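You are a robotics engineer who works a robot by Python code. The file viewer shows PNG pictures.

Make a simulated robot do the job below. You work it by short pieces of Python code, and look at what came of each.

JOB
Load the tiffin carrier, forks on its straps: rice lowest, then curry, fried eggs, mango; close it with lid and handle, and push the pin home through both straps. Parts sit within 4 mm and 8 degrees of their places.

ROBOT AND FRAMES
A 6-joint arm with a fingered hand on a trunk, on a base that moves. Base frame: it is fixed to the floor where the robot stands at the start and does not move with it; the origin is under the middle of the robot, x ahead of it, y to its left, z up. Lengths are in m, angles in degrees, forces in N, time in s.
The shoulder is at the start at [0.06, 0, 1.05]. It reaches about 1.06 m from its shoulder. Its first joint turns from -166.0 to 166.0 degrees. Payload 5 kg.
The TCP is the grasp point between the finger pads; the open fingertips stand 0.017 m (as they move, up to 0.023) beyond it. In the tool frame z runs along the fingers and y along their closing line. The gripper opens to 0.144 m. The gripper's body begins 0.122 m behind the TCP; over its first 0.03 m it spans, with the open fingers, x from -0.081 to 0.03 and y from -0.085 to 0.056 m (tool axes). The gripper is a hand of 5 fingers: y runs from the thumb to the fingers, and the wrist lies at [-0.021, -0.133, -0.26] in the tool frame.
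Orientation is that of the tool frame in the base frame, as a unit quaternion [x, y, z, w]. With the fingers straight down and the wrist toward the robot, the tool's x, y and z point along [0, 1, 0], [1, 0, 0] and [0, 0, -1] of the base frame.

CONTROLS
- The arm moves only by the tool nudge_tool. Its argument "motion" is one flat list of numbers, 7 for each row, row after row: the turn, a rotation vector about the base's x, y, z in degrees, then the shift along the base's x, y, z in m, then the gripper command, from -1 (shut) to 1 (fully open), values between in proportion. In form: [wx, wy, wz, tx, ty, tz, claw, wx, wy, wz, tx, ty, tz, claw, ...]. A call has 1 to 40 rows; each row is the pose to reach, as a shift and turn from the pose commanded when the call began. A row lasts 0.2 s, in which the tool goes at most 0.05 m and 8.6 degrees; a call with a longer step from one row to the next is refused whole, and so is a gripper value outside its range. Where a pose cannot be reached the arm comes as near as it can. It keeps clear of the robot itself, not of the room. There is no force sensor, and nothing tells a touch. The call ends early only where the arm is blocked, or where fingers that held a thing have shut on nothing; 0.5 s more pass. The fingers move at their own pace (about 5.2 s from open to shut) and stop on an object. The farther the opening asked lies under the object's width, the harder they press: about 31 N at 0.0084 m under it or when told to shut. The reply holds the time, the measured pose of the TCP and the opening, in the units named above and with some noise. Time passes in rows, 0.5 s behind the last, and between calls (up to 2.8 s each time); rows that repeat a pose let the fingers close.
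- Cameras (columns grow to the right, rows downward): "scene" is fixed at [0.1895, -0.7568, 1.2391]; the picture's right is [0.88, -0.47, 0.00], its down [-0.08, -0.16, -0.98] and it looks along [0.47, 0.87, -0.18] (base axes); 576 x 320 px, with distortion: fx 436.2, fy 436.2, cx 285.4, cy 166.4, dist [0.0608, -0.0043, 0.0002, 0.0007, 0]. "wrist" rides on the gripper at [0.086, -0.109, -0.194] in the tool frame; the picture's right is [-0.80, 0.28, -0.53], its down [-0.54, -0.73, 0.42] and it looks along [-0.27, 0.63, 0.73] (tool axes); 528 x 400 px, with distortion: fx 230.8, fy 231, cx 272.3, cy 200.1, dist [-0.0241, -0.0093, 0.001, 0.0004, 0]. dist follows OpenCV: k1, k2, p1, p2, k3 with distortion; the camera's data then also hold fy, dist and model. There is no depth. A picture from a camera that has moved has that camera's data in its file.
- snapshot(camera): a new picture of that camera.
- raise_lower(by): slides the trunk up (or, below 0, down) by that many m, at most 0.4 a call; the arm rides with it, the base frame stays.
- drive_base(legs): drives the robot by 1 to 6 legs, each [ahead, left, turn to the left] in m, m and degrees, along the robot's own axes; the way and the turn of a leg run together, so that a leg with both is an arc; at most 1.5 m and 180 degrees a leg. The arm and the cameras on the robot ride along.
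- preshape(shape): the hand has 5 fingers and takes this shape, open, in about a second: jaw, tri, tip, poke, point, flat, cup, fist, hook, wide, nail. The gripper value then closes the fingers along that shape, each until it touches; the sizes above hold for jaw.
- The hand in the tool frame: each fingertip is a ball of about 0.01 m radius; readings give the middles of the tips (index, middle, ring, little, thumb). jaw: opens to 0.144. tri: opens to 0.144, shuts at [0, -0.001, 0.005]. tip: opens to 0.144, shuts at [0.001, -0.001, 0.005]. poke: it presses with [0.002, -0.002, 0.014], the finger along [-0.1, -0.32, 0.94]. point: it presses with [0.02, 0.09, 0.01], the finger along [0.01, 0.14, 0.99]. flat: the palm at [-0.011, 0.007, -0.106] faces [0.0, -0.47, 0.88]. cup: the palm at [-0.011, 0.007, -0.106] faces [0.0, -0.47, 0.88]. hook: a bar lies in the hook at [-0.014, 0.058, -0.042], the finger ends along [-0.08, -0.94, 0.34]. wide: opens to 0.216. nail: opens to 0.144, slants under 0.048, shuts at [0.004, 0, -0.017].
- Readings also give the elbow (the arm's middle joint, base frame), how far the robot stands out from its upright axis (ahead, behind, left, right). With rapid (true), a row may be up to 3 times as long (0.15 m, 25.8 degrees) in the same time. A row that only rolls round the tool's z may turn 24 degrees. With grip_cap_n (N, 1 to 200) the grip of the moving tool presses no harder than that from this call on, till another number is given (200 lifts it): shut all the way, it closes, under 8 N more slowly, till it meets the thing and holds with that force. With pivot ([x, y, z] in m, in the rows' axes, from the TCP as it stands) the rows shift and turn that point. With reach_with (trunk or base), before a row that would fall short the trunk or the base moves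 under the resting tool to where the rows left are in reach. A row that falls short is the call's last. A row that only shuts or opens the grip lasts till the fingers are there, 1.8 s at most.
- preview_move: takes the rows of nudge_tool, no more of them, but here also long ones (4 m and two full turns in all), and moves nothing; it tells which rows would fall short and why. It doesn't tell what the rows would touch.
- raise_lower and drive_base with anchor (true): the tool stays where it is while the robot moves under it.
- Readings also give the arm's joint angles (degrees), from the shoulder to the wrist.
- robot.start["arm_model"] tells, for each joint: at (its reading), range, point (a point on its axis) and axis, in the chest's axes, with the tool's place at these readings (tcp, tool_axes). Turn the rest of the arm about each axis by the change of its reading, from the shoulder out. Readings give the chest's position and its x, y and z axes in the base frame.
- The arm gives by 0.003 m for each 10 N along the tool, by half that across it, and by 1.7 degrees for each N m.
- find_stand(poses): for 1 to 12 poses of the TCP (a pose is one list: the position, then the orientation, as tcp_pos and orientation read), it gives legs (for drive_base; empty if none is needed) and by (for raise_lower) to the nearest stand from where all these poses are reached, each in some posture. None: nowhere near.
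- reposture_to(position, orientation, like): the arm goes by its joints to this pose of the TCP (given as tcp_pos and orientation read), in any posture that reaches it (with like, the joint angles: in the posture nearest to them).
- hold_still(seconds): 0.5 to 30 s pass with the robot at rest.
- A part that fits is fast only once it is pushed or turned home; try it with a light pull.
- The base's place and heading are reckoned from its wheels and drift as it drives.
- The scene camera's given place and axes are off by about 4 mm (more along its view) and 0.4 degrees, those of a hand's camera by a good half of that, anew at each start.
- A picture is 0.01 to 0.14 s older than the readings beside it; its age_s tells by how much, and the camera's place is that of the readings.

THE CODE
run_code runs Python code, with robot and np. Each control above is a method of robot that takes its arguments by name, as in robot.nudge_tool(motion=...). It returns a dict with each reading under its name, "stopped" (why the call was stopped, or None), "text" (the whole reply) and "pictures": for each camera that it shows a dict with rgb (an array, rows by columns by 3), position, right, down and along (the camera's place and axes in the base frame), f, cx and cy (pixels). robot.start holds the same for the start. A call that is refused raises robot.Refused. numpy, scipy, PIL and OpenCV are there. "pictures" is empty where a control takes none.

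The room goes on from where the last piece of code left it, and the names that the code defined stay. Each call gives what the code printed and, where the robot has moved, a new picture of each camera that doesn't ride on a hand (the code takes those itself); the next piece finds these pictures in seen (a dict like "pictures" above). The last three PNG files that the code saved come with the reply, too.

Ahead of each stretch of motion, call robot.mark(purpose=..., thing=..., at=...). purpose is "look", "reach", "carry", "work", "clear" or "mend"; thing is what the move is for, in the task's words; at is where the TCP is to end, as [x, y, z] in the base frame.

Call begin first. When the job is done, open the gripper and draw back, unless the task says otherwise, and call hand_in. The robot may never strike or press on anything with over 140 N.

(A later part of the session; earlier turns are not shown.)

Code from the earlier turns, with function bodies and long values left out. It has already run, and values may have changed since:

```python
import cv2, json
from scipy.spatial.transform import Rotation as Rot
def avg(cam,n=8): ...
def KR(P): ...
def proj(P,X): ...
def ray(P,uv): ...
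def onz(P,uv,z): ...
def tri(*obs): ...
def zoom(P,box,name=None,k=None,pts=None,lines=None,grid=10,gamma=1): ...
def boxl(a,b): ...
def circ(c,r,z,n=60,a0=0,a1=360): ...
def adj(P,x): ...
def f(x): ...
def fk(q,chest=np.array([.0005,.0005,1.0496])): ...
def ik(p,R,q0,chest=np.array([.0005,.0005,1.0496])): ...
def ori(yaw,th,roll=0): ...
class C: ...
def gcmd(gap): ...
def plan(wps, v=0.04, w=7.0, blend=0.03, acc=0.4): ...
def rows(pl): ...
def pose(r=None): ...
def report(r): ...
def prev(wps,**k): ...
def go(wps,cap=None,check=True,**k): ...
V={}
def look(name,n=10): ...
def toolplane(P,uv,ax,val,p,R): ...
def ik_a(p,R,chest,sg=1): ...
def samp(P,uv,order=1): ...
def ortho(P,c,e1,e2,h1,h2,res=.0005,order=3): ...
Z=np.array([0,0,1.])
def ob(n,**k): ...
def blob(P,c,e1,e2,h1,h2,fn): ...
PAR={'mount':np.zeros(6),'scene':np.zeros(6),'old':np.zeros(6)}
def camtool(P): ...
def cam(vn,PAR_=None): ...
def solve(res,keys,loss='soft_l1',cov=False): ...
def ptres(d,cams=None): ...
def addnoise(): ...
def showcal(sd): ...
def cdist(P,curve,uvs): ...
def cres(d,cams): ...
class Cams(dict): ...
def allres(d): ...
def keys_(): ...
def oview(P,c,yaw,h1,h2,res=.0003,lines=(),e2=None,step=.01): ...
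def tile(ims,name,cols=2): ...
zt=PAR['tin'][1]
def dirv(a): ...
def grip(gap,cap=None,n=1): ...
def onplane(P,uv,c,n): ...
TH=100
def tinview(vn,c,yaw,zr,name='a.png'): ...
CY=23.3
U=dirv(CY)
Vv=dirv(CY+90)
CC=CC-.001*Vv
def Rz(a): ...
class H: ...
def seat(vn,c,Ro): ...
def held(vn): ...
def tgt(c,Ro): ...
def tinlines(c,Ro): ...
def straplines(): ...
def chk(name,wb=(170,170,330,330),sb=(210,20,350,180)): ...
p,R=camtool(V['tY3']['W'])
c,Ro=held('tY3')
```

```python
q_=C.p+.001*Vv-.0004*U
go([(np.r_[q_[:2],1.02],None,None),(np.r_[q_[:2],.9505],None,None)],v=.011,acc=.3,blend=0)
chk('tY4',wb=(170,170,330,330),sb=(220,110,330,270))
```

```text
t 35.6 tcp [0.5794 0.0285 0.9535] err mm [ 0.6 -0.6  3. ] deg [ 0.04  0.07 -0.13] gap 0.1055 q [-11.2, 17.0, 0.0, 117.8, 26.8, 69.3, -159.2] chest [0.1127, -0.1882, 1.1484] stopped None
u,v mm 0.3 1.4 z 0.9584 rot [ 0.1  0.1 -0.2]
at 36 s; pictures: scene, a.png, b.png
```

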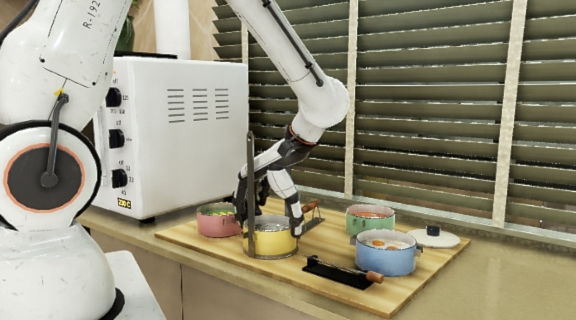

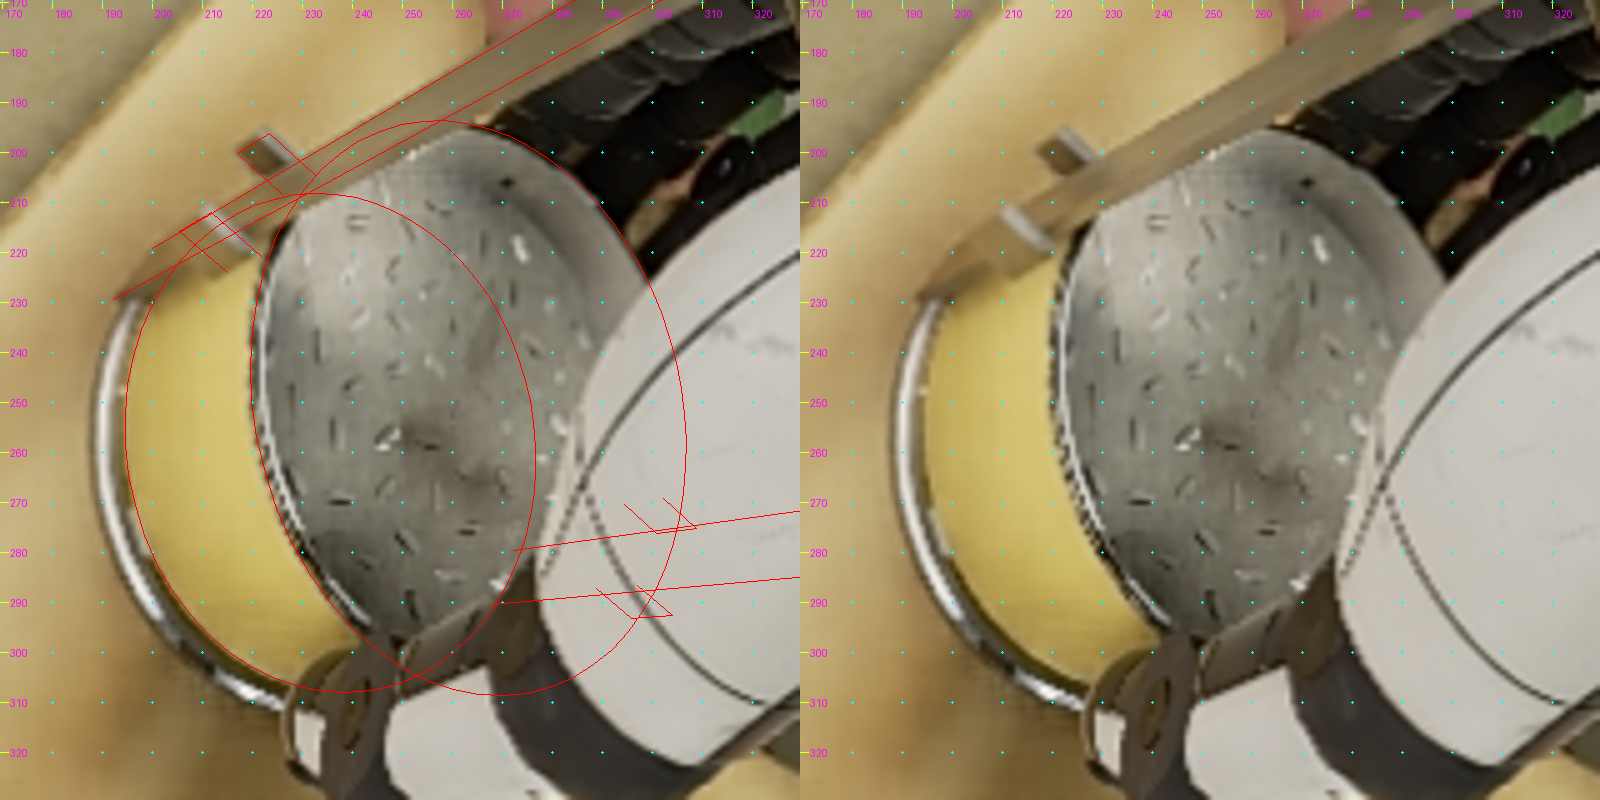

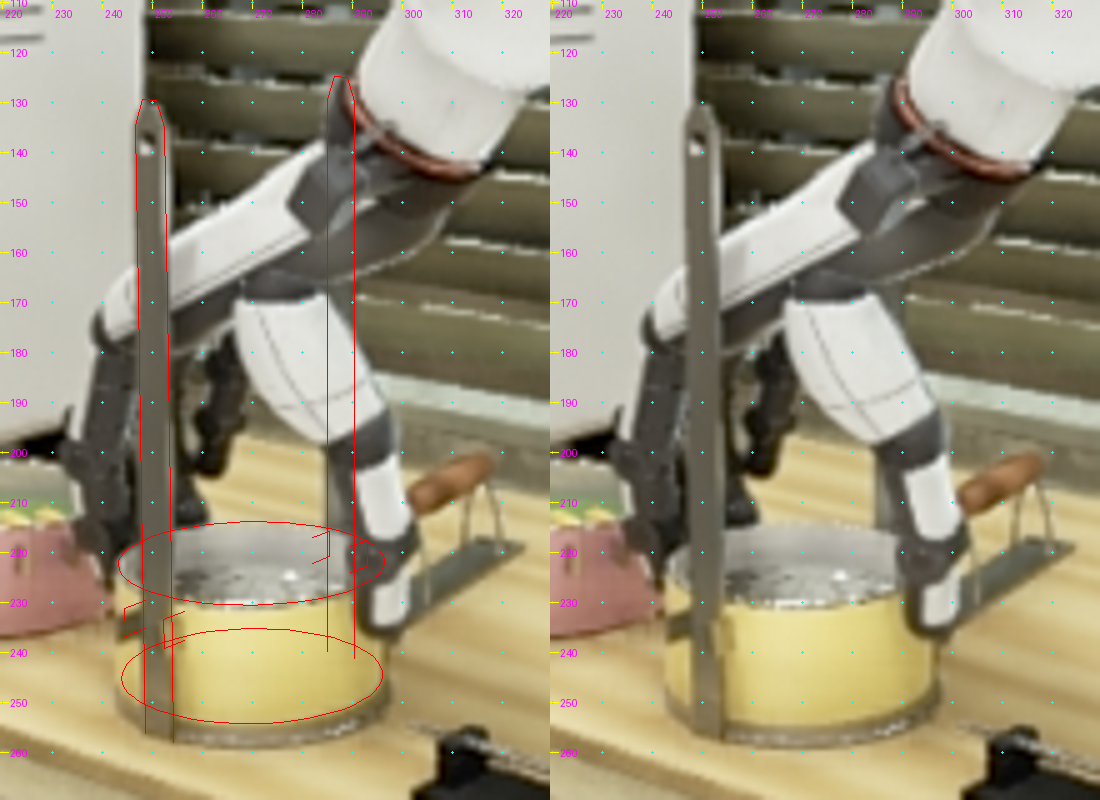

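```python
pg=np.r_[PAR['green'],.949]
for y in(209,212,214): print(ik_a(pg,ori(y,TH),np.array(C.last['chest position'])),ik_a(pg+[0,0,.08],ori(y,TH),np.array(C.last['chest position'])))
robot.mark(purpose='clear',thing='rice tin',at=[.579,.029,1.07])
grip(.128,n=1)
go([(np.r_[C.p[:2]+[.0003,-.0003],1.07],None,gcmd(.132))],v=.016,acc=.3)
v=look('upY'); addnoise()
L=tinlines(CC+[0,0,.957],Rz(CY))+straplines()
zoom(cam('upY'),(100,130,330,350),'a.png',lines=L); zoom(cam('S:upY'),(220,110,330,270),'b.png',lines=L)
```

```text
(array([  -5.5608,   53.5523,   -0.    ,   58.6067,    9.8802,   94.4051, -156.5658]), np.float64(5.311126475878041e-07)) (array([  -5.5592,   49.5835,   -0.    ,   54.1484,    5.2438,  103.3094, -155.2728]), np.float64(1.4561950780794808e-07))
(array([  -5.7059,   55.0406,   -0.    ,   55.9529,    7.6306,   97.7734, -159.4075]), np.float64(9.794413375298113e-07)) (array([  -5.7042,   51.2554,    0.    ,   51.2589,    2.9405,  106.9681, -158.4869]), np.float64(3.123727829213322e-07))
(array([  -5.817 ,   56.0663,    0.    ,   54.1182,    6.0802,  100.0647, -161.347 ]), np.float64(1.480396759715442e-06)) (array([  -5.8153,   52.418 ,   -0.    ,   49.238 ,    1.3206,  109.4856, -160.6923]), np.float64(5.377237348332306e-07))
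t 36.8 tcp [0.5799 0.0282 0.9512] err mm [ 1.1 -0.9  0.7] deg [-0.07  0.04 -0.14] gap 0.1274 q [-11.2, 17.2, 0.0, 117.8, 26.9, 69.0, -159.2] chest [0.1126, -0.188, 1.1483] stopped None
[[0.0089, 0.0741, 0.0063], [-0.0145, 0.0741, 0.0062], [-0.0387, 0.0749, 0.0014], [-0.0604, 0.0728, -0.0228], [-0.0009, -0.076, 0.0043]]
t 39.8 tcp [0.5793 0.029  1.0707] err mm [0.2 0.2 0.7] deg [-0.07  0.04 -0.14] gap 0.1301 q [-11.2, 6.9, 0.0, 111.8, 16.4, 83.7, -152.1] chest [0.1125, -0.188, 1.1483] stopped None
at 40 s; pictures: scene, a.png, b.png
```

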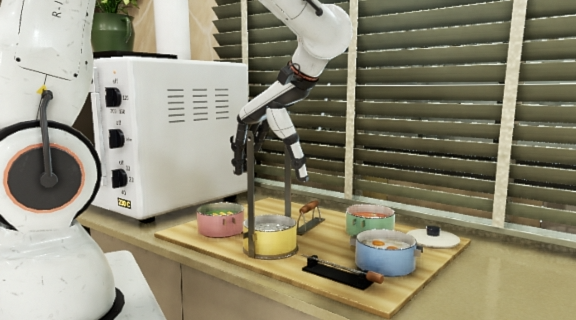

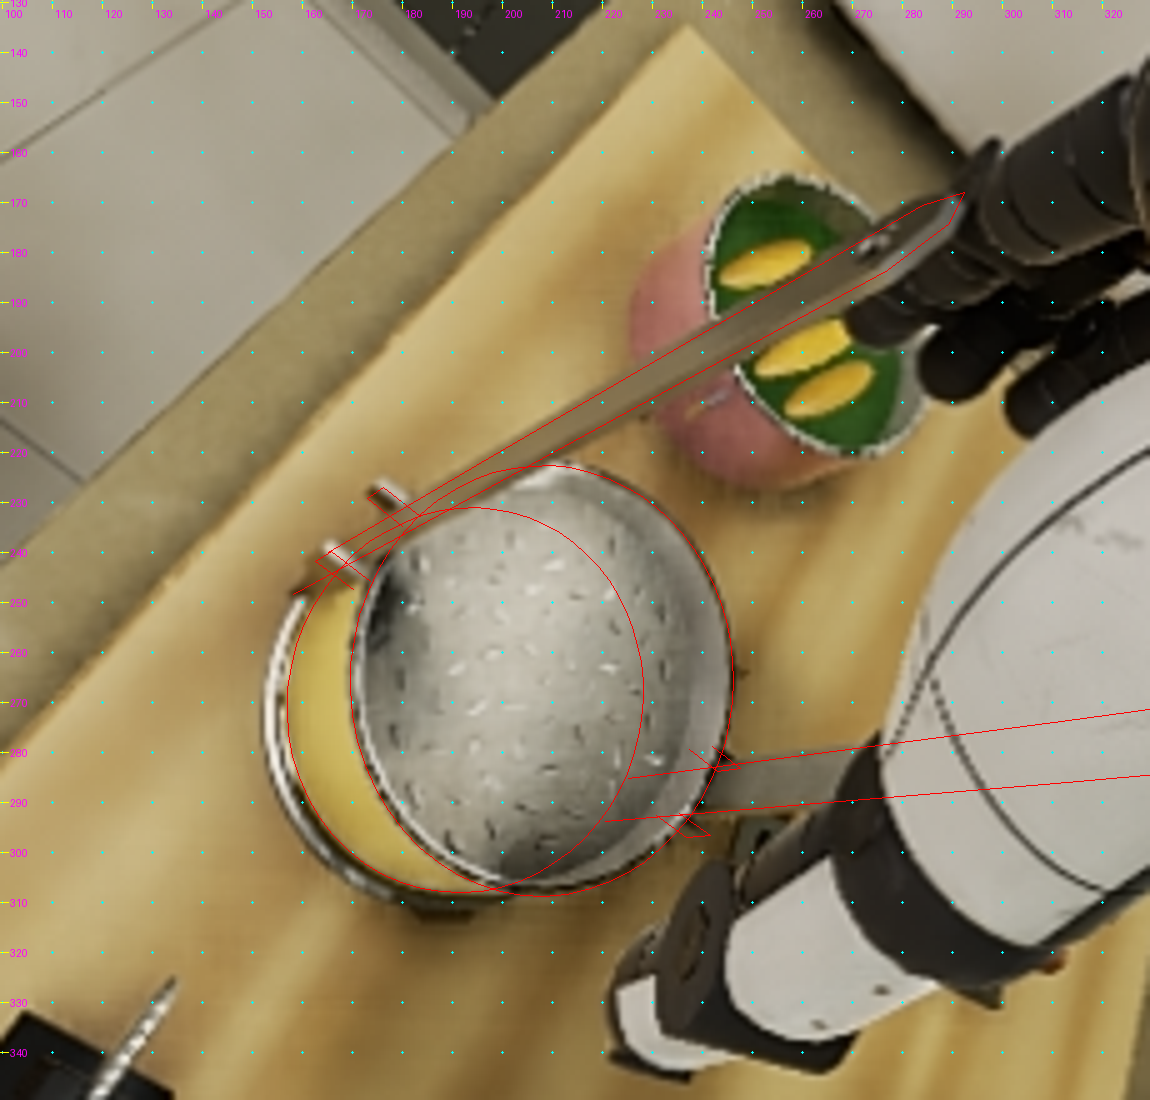

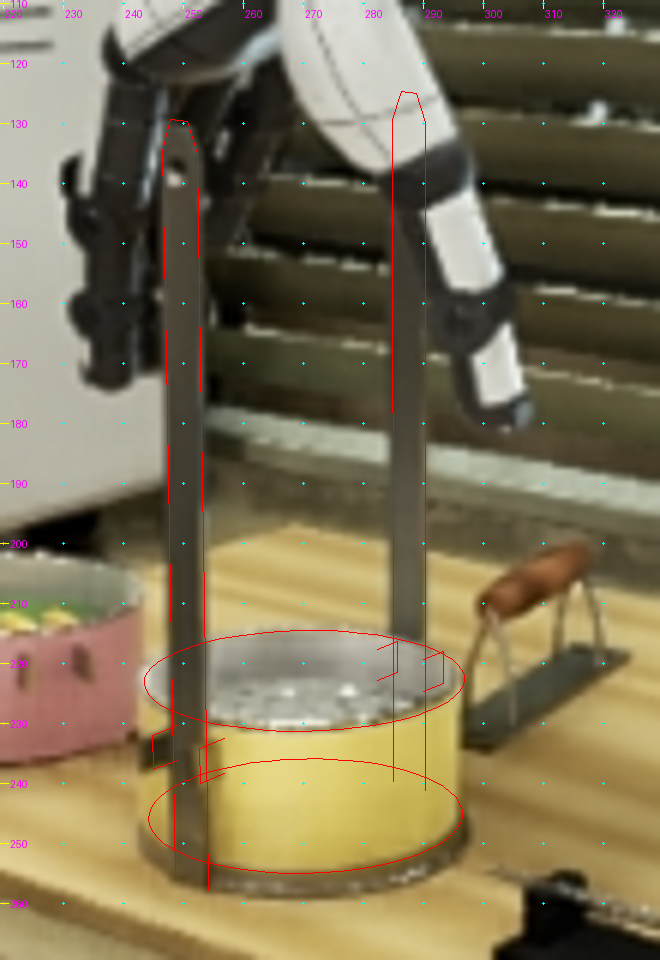

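```python
robot.mark(purpose='reach',thing='curry tin',at=pg.tolist())
go([(CC+.01*U+[0,0,1.125],None,None),(CC+.12*U-.015*Vv+[0,0,1.13],None,None),(pg+[0,0,.09],ori(213,TH),gcmd(.134)),(pg+[0,0,.04],None,None)],v=.04,blend=.03)
v=look('preG'); addnoise()
tinview('preG',PAR['green'],29,zt); zoom(cam('preG'),(0,0,528,400),'b.png',k=3,grid=20)
```

```text
t 42.8 tcp [0.8282 0.0072 0.9884] err mm [ 0.1 -1.2 -0.6] deg [-0.06 -0.07 -0.11] gap 0.1321 q [-5.7, 52.8, 0.0, 53.9, 4.9, 102.8, -159.9] chest [0.1126, -0.1878, 1.1464] stopped None
at 43 s; pictures: scene, a.png, b.png
```

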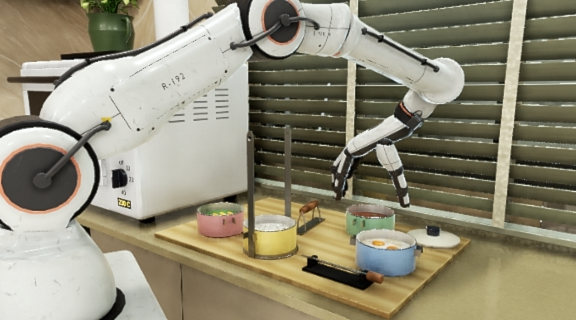

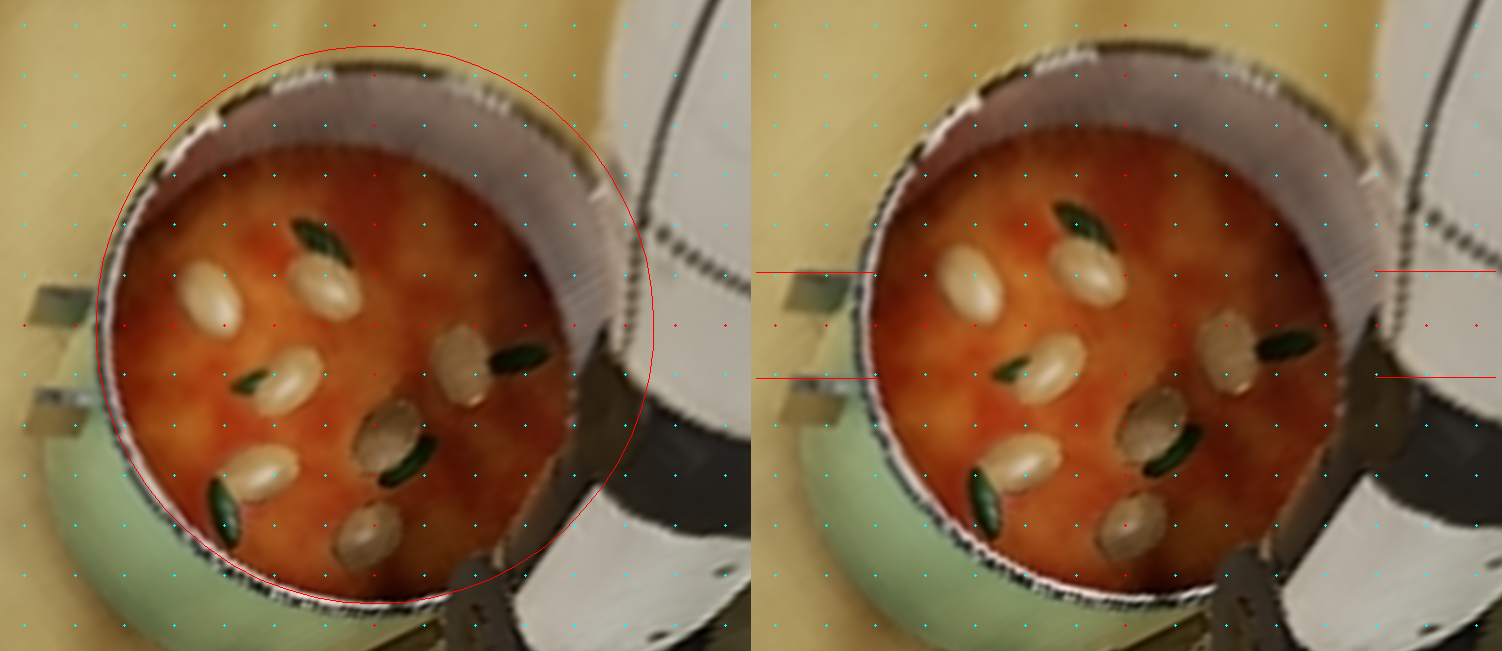

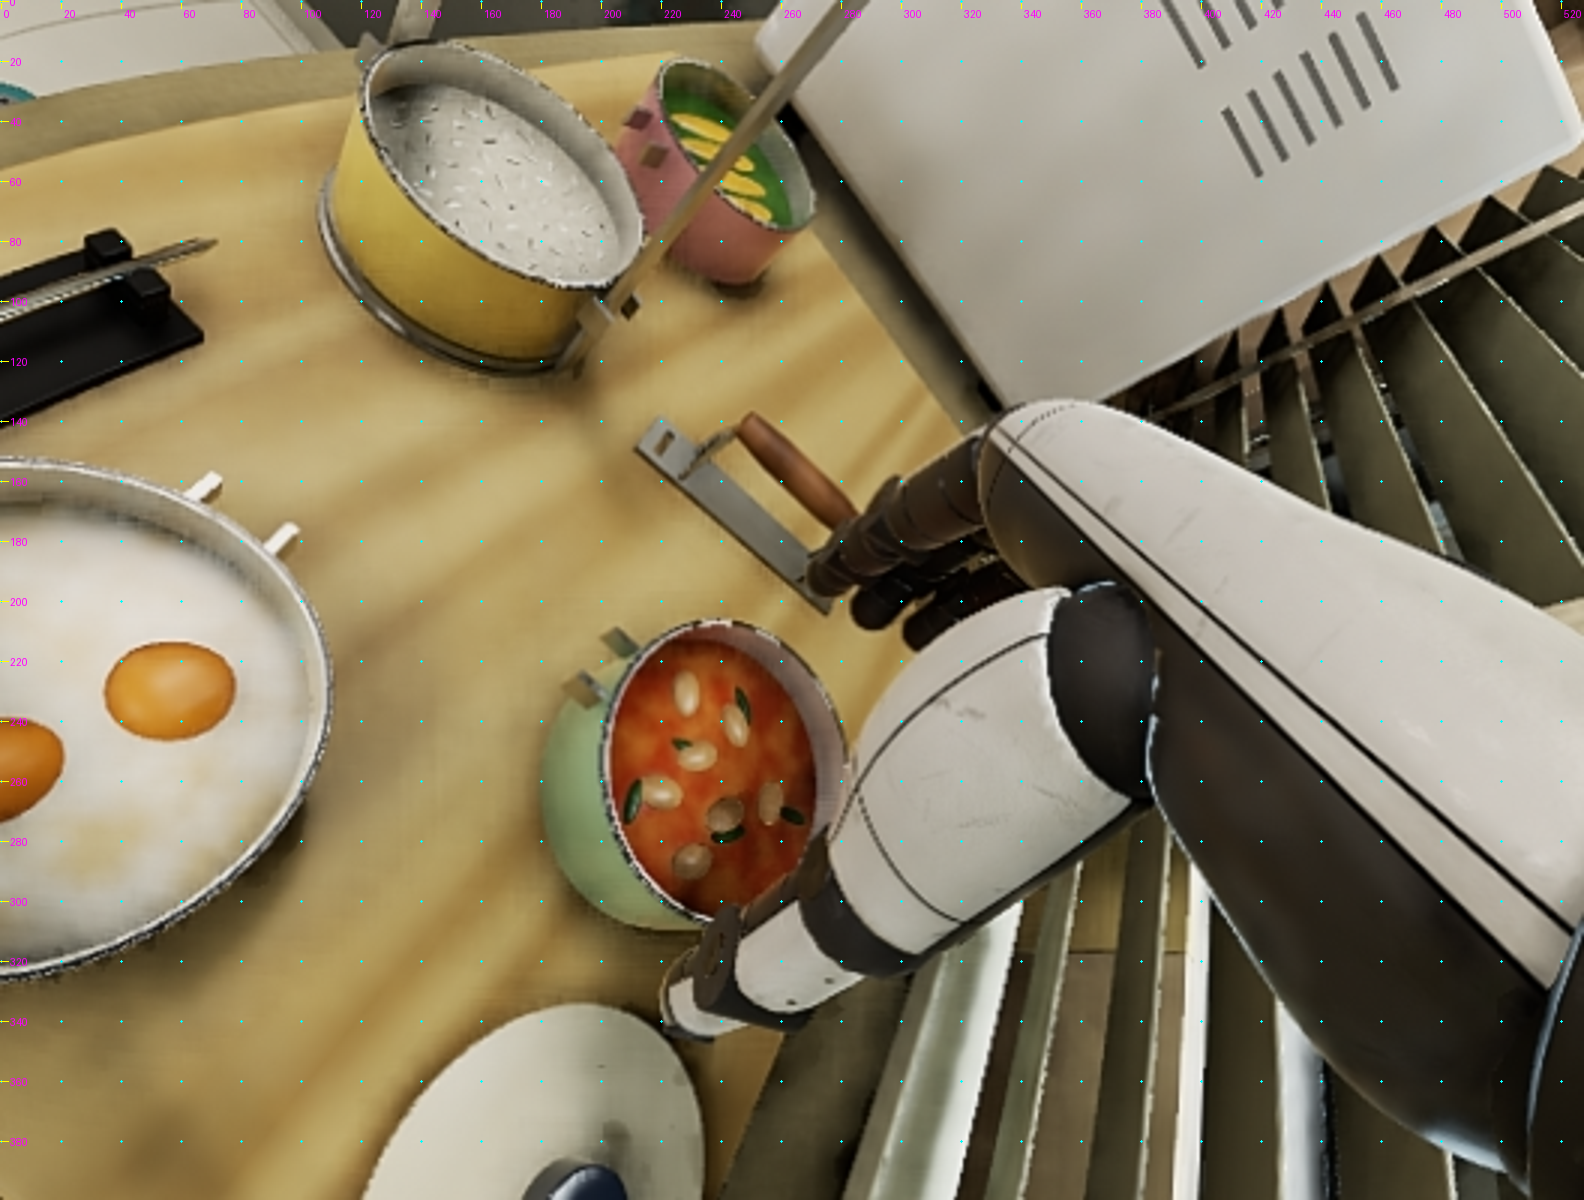

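```python
P=cam('preG'); print({n:proj(P,PAR[n]).round(1) for n in('pintip','handleNR','handleNL','handleFR','vent20','yolk')})
G2=(np.r_[PAR['green'],0]+.0028*dirv(-61)-.0003*dirv(29))[:2]
pg=np.r_[G2,.949]+[-.0005,.0012,0]+.0003*dirv(212)
go([(pg+[0,0,.015],ori(212,TH),gcmd(.128)),(pg,None,gcmd(.122))],v=.012,cap=8,blend=.01)
r=grip(.102,cap=7.5,n=2)
v=look('gG'); addnoise(); tinview('gG',G2,27,zt)
```

```text
{'pintip': array([71.7, 79. ]), 'handleNR': array([212.4, 147. ]), 'handleNL': array([220.2, 136.7]), 'handleFR': array([276.3, 203.3]), 'vent20': array([415.4,  47.1]), 'yolk': array([ 58.3, 227.4])}
t 44.3 tcp [0.8283 0.0056 0.9488] err mm [-0.1 -1.3 -0.2] deg [-0.25  0.02  0.02] gap 0.125 q [-5.6, 55.0, 0.0, 55.7, 7.2, 98.2, -159.5] chest [0.1127, -0.1878, 1.1464] stopped None
t 45.6 tcp [0.8284 0.0054 0.9489] err mm [-0.  -1.5 -0.1] deg [-0.25  0.02  0.02] gap 0.1091 q [-5.6, 54.9, 0.0, 55.8, 7.2, 98.1, -159.5] chest [0.1127, -0.1878, 1.1464] stopped None
[[0.0089, 0.0632, 0.0067], [-0.0159, 0.0627, 0.0069], [-0.0386, 0.0573, 0.0002], [-0.0606, 0.0612, -0.0182], [-0.0003, -0.0638, 0.0048]]
at 46 s; pictures: scene, a.png
```

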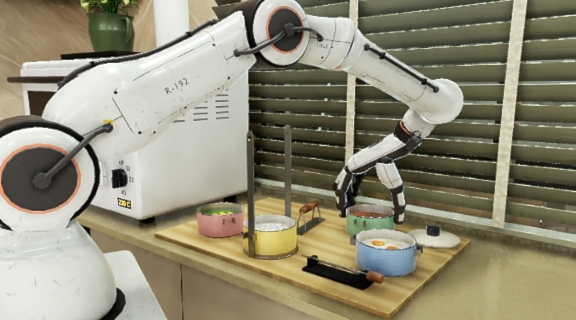

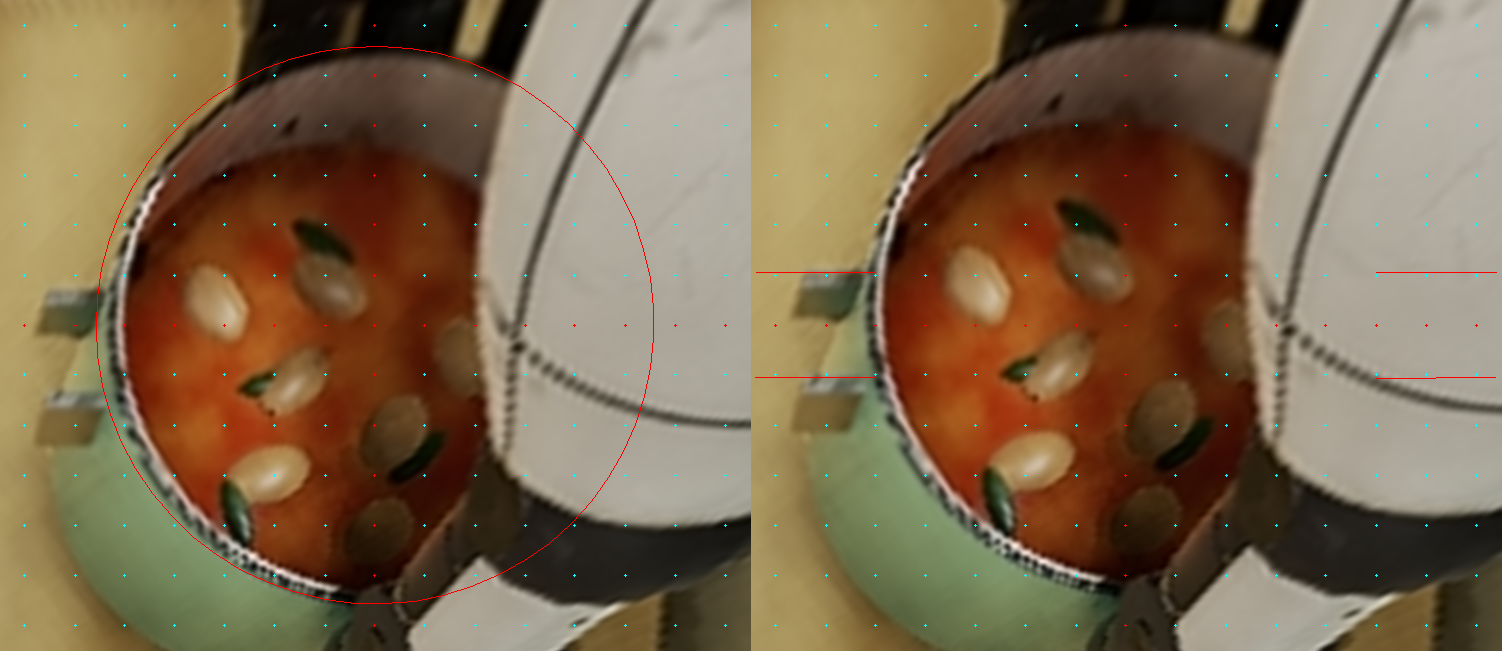

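```python
seat('gG',np.r_[G2,zt]+.0022*dirv(27),Rz(27.5))
pt,Rt=tgt(CC+[0,0,1.222],Rz(CY)); OFF=np.array([-.0009,.0012,0]); pt=pt+OFF
robot.mark(purpose='carry',thing='curry tin',at=[pt[0],pt[1],1.001])
go([(C.p+[-.002,0,.05],None,None),([.76,.005,1.18],ori(211,TH),None),([.70,.012,1.236],ori(210,TH),None),(pt+[0,0,.014],Rt,None),(pt,None,None)],v=.033,blend=.025,acc=.2)
chk('tG',wb=(170,170,330,330),sb=(210,20,350,180))
```

```text
seat [-0.0018  0.0012 -0.0053]
t 49.5 tcp [0.5791 0.0263 1.2156] err mm [-0.  -1.4 -0.9] deg [ 0.04 -0.16  0.13] gap 0.1093 q [-10.9, 0.7, 0.0, 98.0, 5.7, 103.2, -147.3] chest [0.1128, -0.1881, 1.1466] stopped None
u,v mm -0.6 0.1 z 1.2203 rot [-0.1 -0.2  0.1]
at 49 s; pictures: scene, a.png, b.png
```

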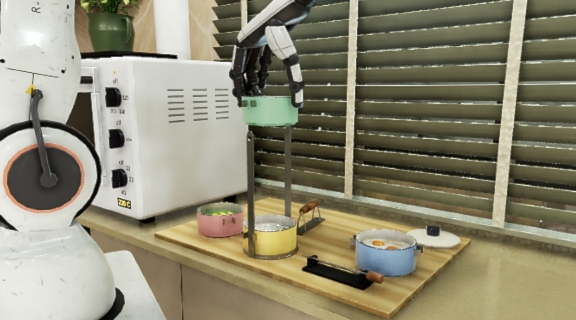

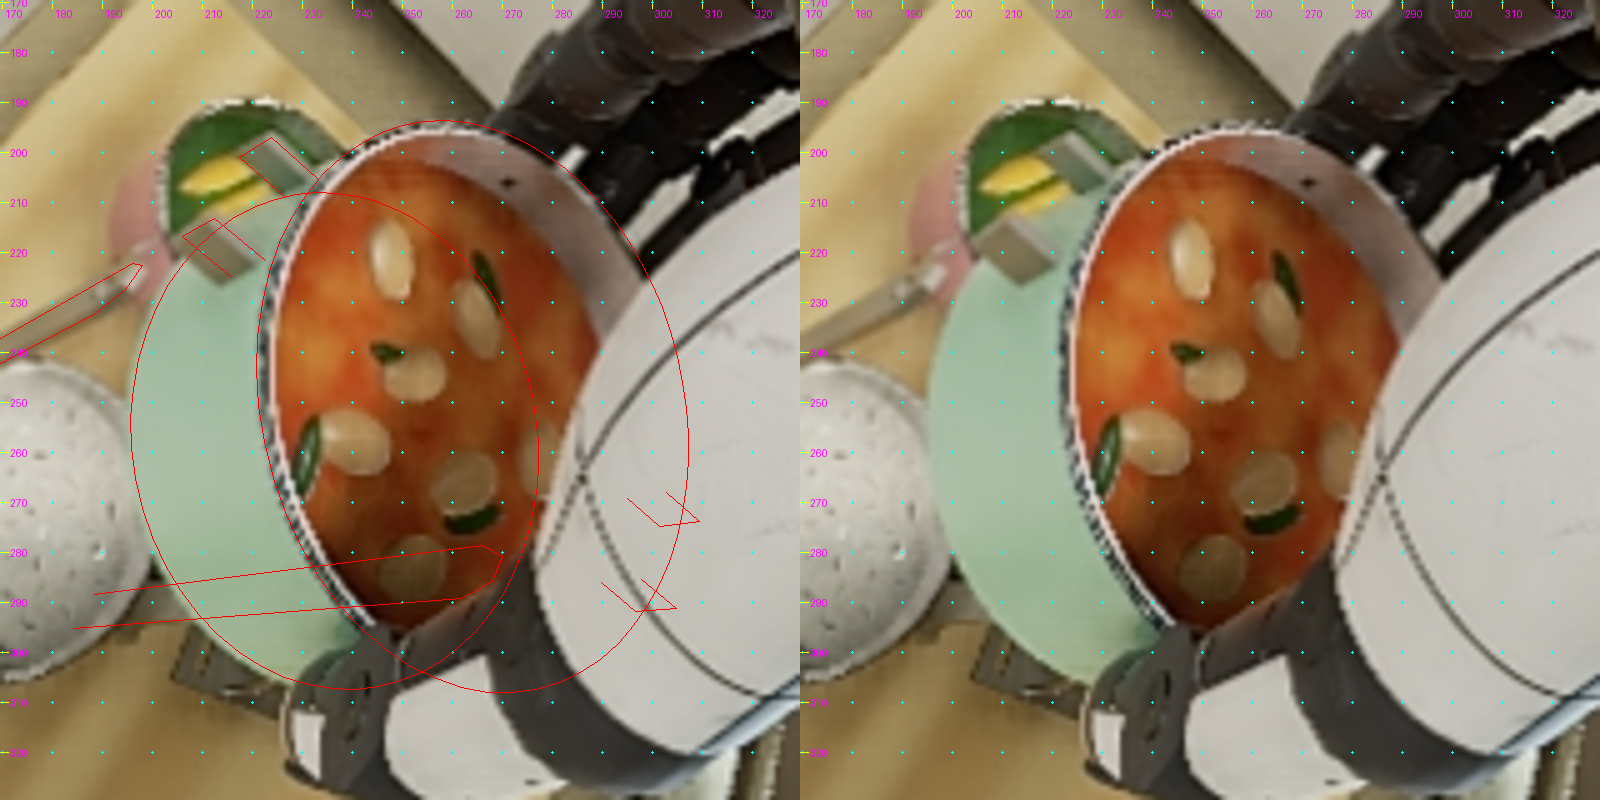

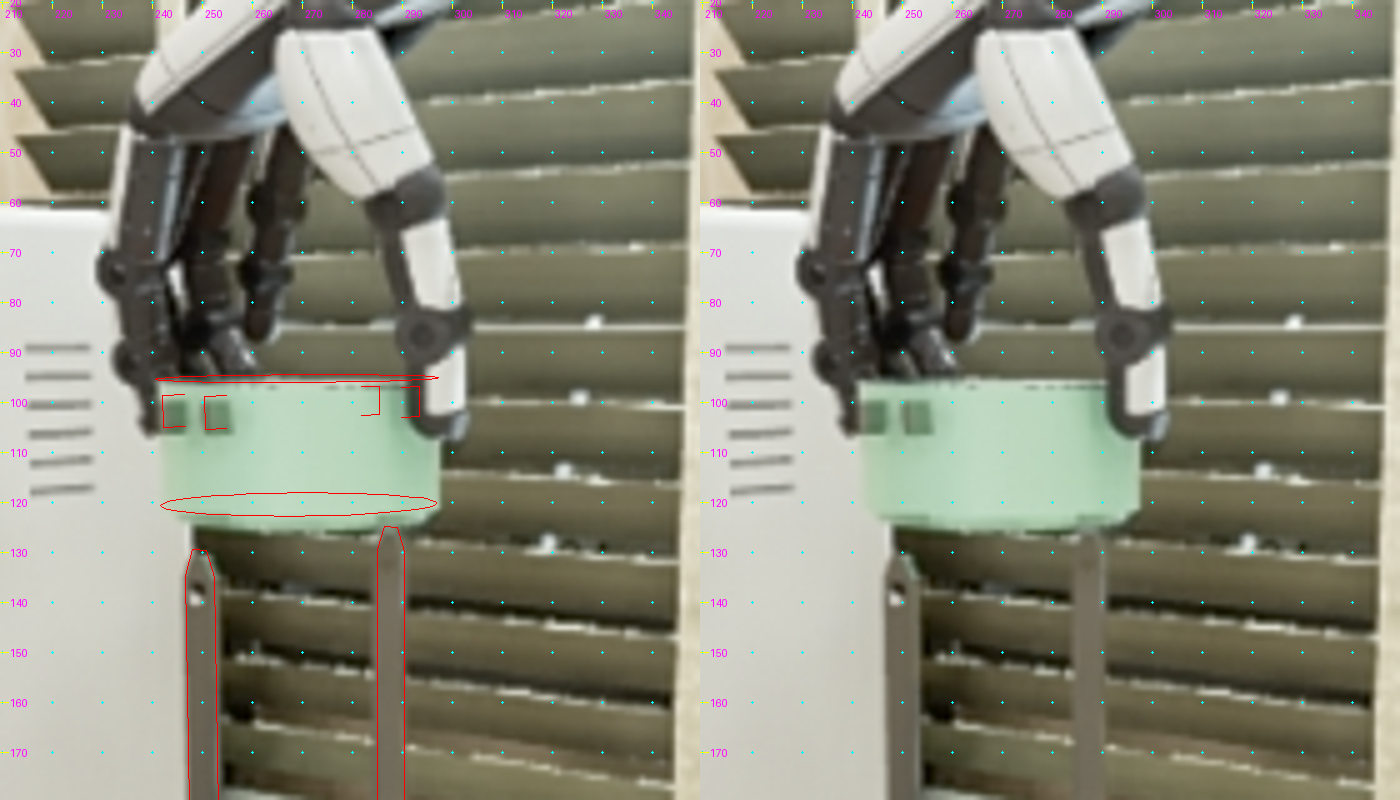

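```python
def slip(a,b,box=(232,215,275,280)):
    x0,y0,x1,y1=box; A=V[a]['W']['rgbf'].mean(-1).astype(np.float32); B=V[b]['W']['rgbf'].mean(-1).astype(np.float32)
    A=A-cv2.GaussianBlur(A,(0,0),4); B=B-cv2.GaussianBlur(B,(0,0),4)
    m=cv2.matchTemplate(B[y0-8:y1+8,x0-8:x1+8],A[y0:y1,x0:x1],cv2.TM_CCOEFF_NORMED); _,mx,_,loc=cv2.minMaxLoc(m); d=np.array(loc)-8; print('slip px',d,round(mx,2)); return np.abs(d).max()<=1 and mx>.5
go([(np.r_[C.p[:2],1.135],None,None)],v=.012)
chk('tG2'); assert slip('tG','tG2')
go([(np.r_[C.p[:2]+.0005*Vv[:2],1.0015],None,None)],v=.014,acc=.3)
chk('tG3',sb=(220,110,330,270)); slip('tG','tG3')
```

```text
t 51.7 tcp [0.5796 0.0268 1.135 ] err mm [ 0.5 -0.9  0. ] deg [ 0.04 -0.16  0.13] gap 0.1093 q [-10.9, 2.9, 0.0, 107.1, 11.9, 91.5, -149.2] chest [0.1128, -0.1881, 1.1466] stopped None
u,v mm -0.5 -0.7 z 1.1388 rot [-0.1 -0.1 -0. ]
slip px [0 0] 0.97
t 54.3 tcp [0.5778 0.0259 1.0042] err mm [-1.1 -2.3  2.7] deg [ 0.18 -0.24  0.14] gap 0.1077 q [-10.9, 11.4, 0.0, 116.9, 23.1, 74.2, -155.6] chest [0.1127, -0.1882, 1.1468] stopped None
u,v mm -2.5 1.6 z 1.0076 rot [ 0.1 -0.2  0.2]
slip px [0 0] 0.79
at 54 s; pictures: scene, a.png, b.png
```

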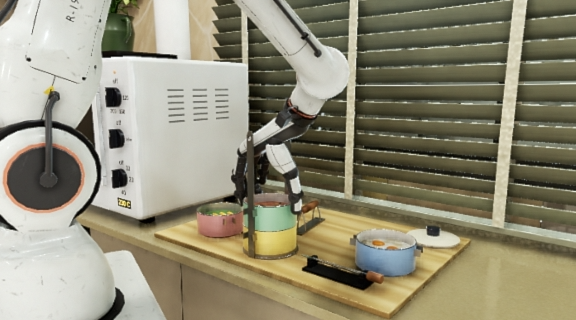

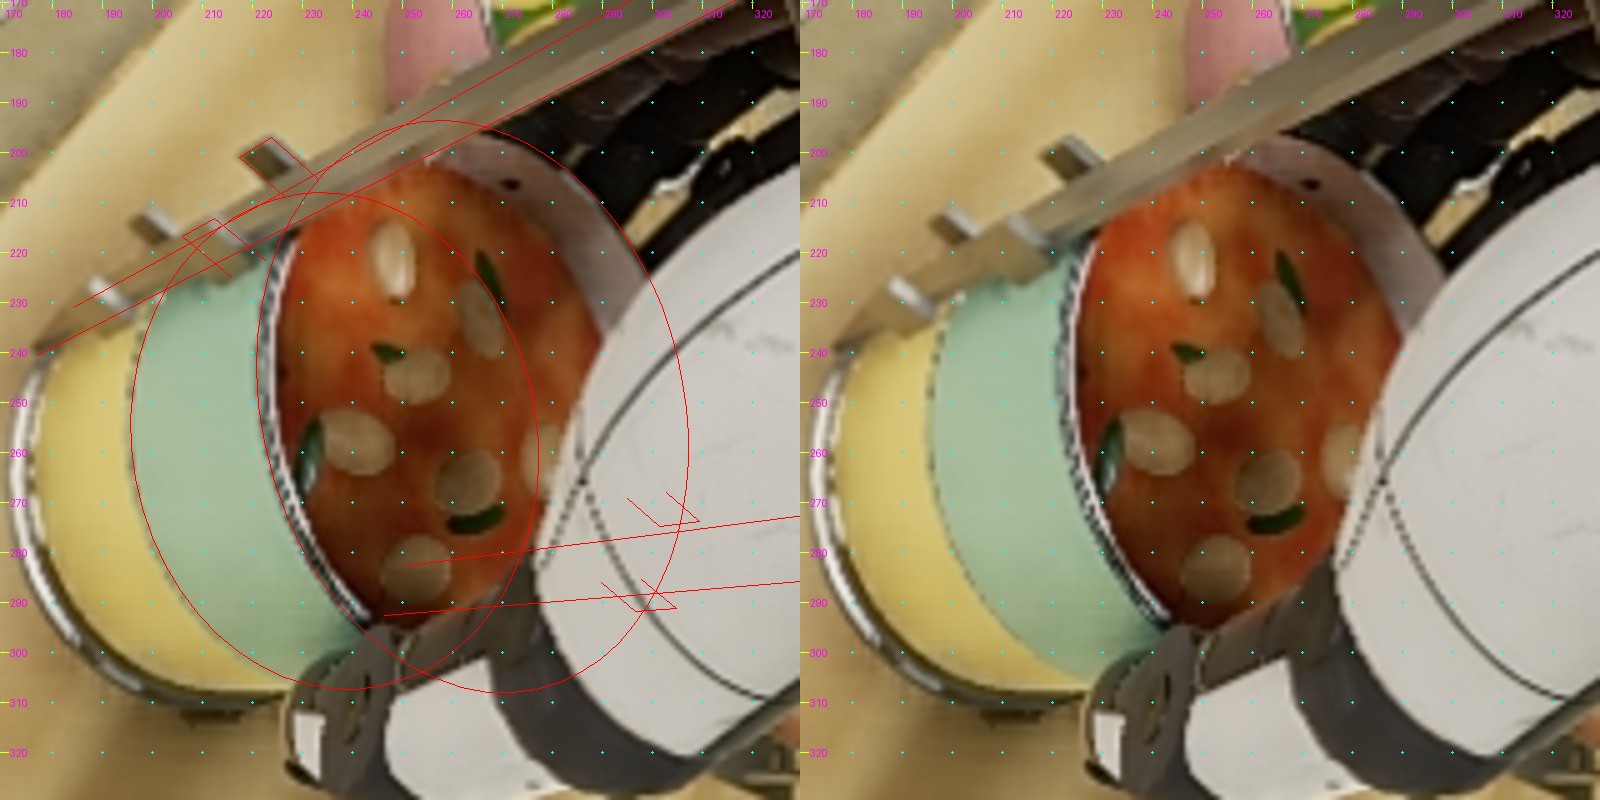

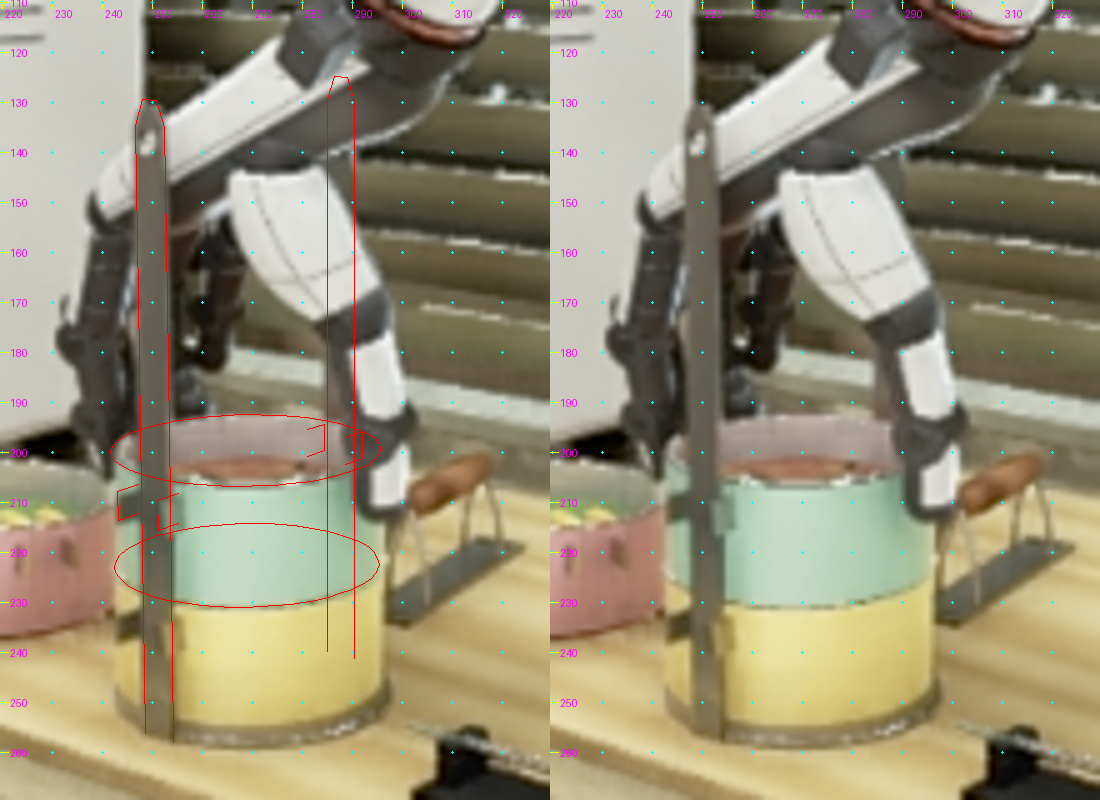

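```python
def qpath(wps,**k):
    q=np.array(C.last['joint angles'],float); out=[]
    for p,R,g in plan(wps,**k):
        q,e=ik(p,R,q,np.array(C.last['chest position'])); out.append(q)
    out=np.array(out); print(out[::3].round(0),out[-1].round(0),'max step',np.abs(np.diff(out,axis=0)).max(0).round(0))
robot.mark(purpose='clear',thing='curry tin',at=[.579,.028,1.07])
grip(.128,n=1)
go([(np.r_[C.p[:2],1.07],None,gcmd(.134))],v=.018,acc=.4)
v=look('upG'); addnoise()
pg=np.r_[PAR['blue'],.949]
wp=[(np.r_[C.p[:2],1.2],None,None),([.66,-.06,1.2],ori(180,TH),None),(pg+[0,0,.11],ori(130,TH),None),(pg+[0,0,.04],ori(127,TH),None)]
qpath(wp); prev(wp)
robot.mark(purpose='reach',thing='fried eggs tin',at=pg.tolist())
go(wp)
v=look('preB'); addnoise()
tinview('preB',PAR['blue'],-58,zt); tinview('preG',PAR['blue'],-58,zt,'c.png'); zoom(cam('preB'),(0,0,528,400),'b.png',k=3,grid=20)
```

```text
t 55.5 tcp [0.5791 0.0268 1.0008] err mm [ 0.2 -1.4 -0.7] deg [ 0.04 -0.16  0.13] gap 0.1271 q [-11.0, 11.5, 0.0, 116.9, 23.1, 73.9, -155.6] chest [0.1128, -0.1881, 1.1466] stopped None
[[0.0087, 0.0738, 0.0047], [-0.0151, 0.0734, 0.0058], [-0.0389, 0.0752, 0.0011], [-0.0597, 0.0716, -0.0222], [0.0, -0.0751, 0.0039]]
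t 57.1 tcp [0.5789 0.0282 1.0701] err mm [-0.   0.   0.1] deg [ 0.07 -0.27  0.13] gap 0.1338 q [-11.1, 6.3, 0.0, 112.5, 17.1, 82.7, -151.7] chest [0.1127, -0.1881, 1.1466] stopped None
[[ -11.    5.   -0.  111.   16.   85. -151.]
 [ -11.    1.   -0.  101.    8.   99. -147.]
 [  -2.    2.   -0.   99.   12.   92. -135.]
 [   3.    2.   -0.  104.   19.   75. -119.]
 [   4.    3.   -0.  112.   26.   53. -102.]
 [   4.    7.   -0.  117.   33.   32.  -87.]] [  3.  11.  -0. 120.  44.  25. -93.] max step [3. 2. 0. 4. 7. 7. 7.]
18 rows: every row is in reach
t 61.1 tcp [ 0.7349 -0.1522  0.9894] err mm [0.9 0.2 0.4] deg [-0.12  0.32  0.05] gap 0.1338 q [3.2, 11.0, 0.0, 119.6, 42.8, 25.4, -92.0] chest [0.113, -0.1886, 1.1466] stopped None
at 61 s; pictures: scene, a.png, c.png, b.png
```

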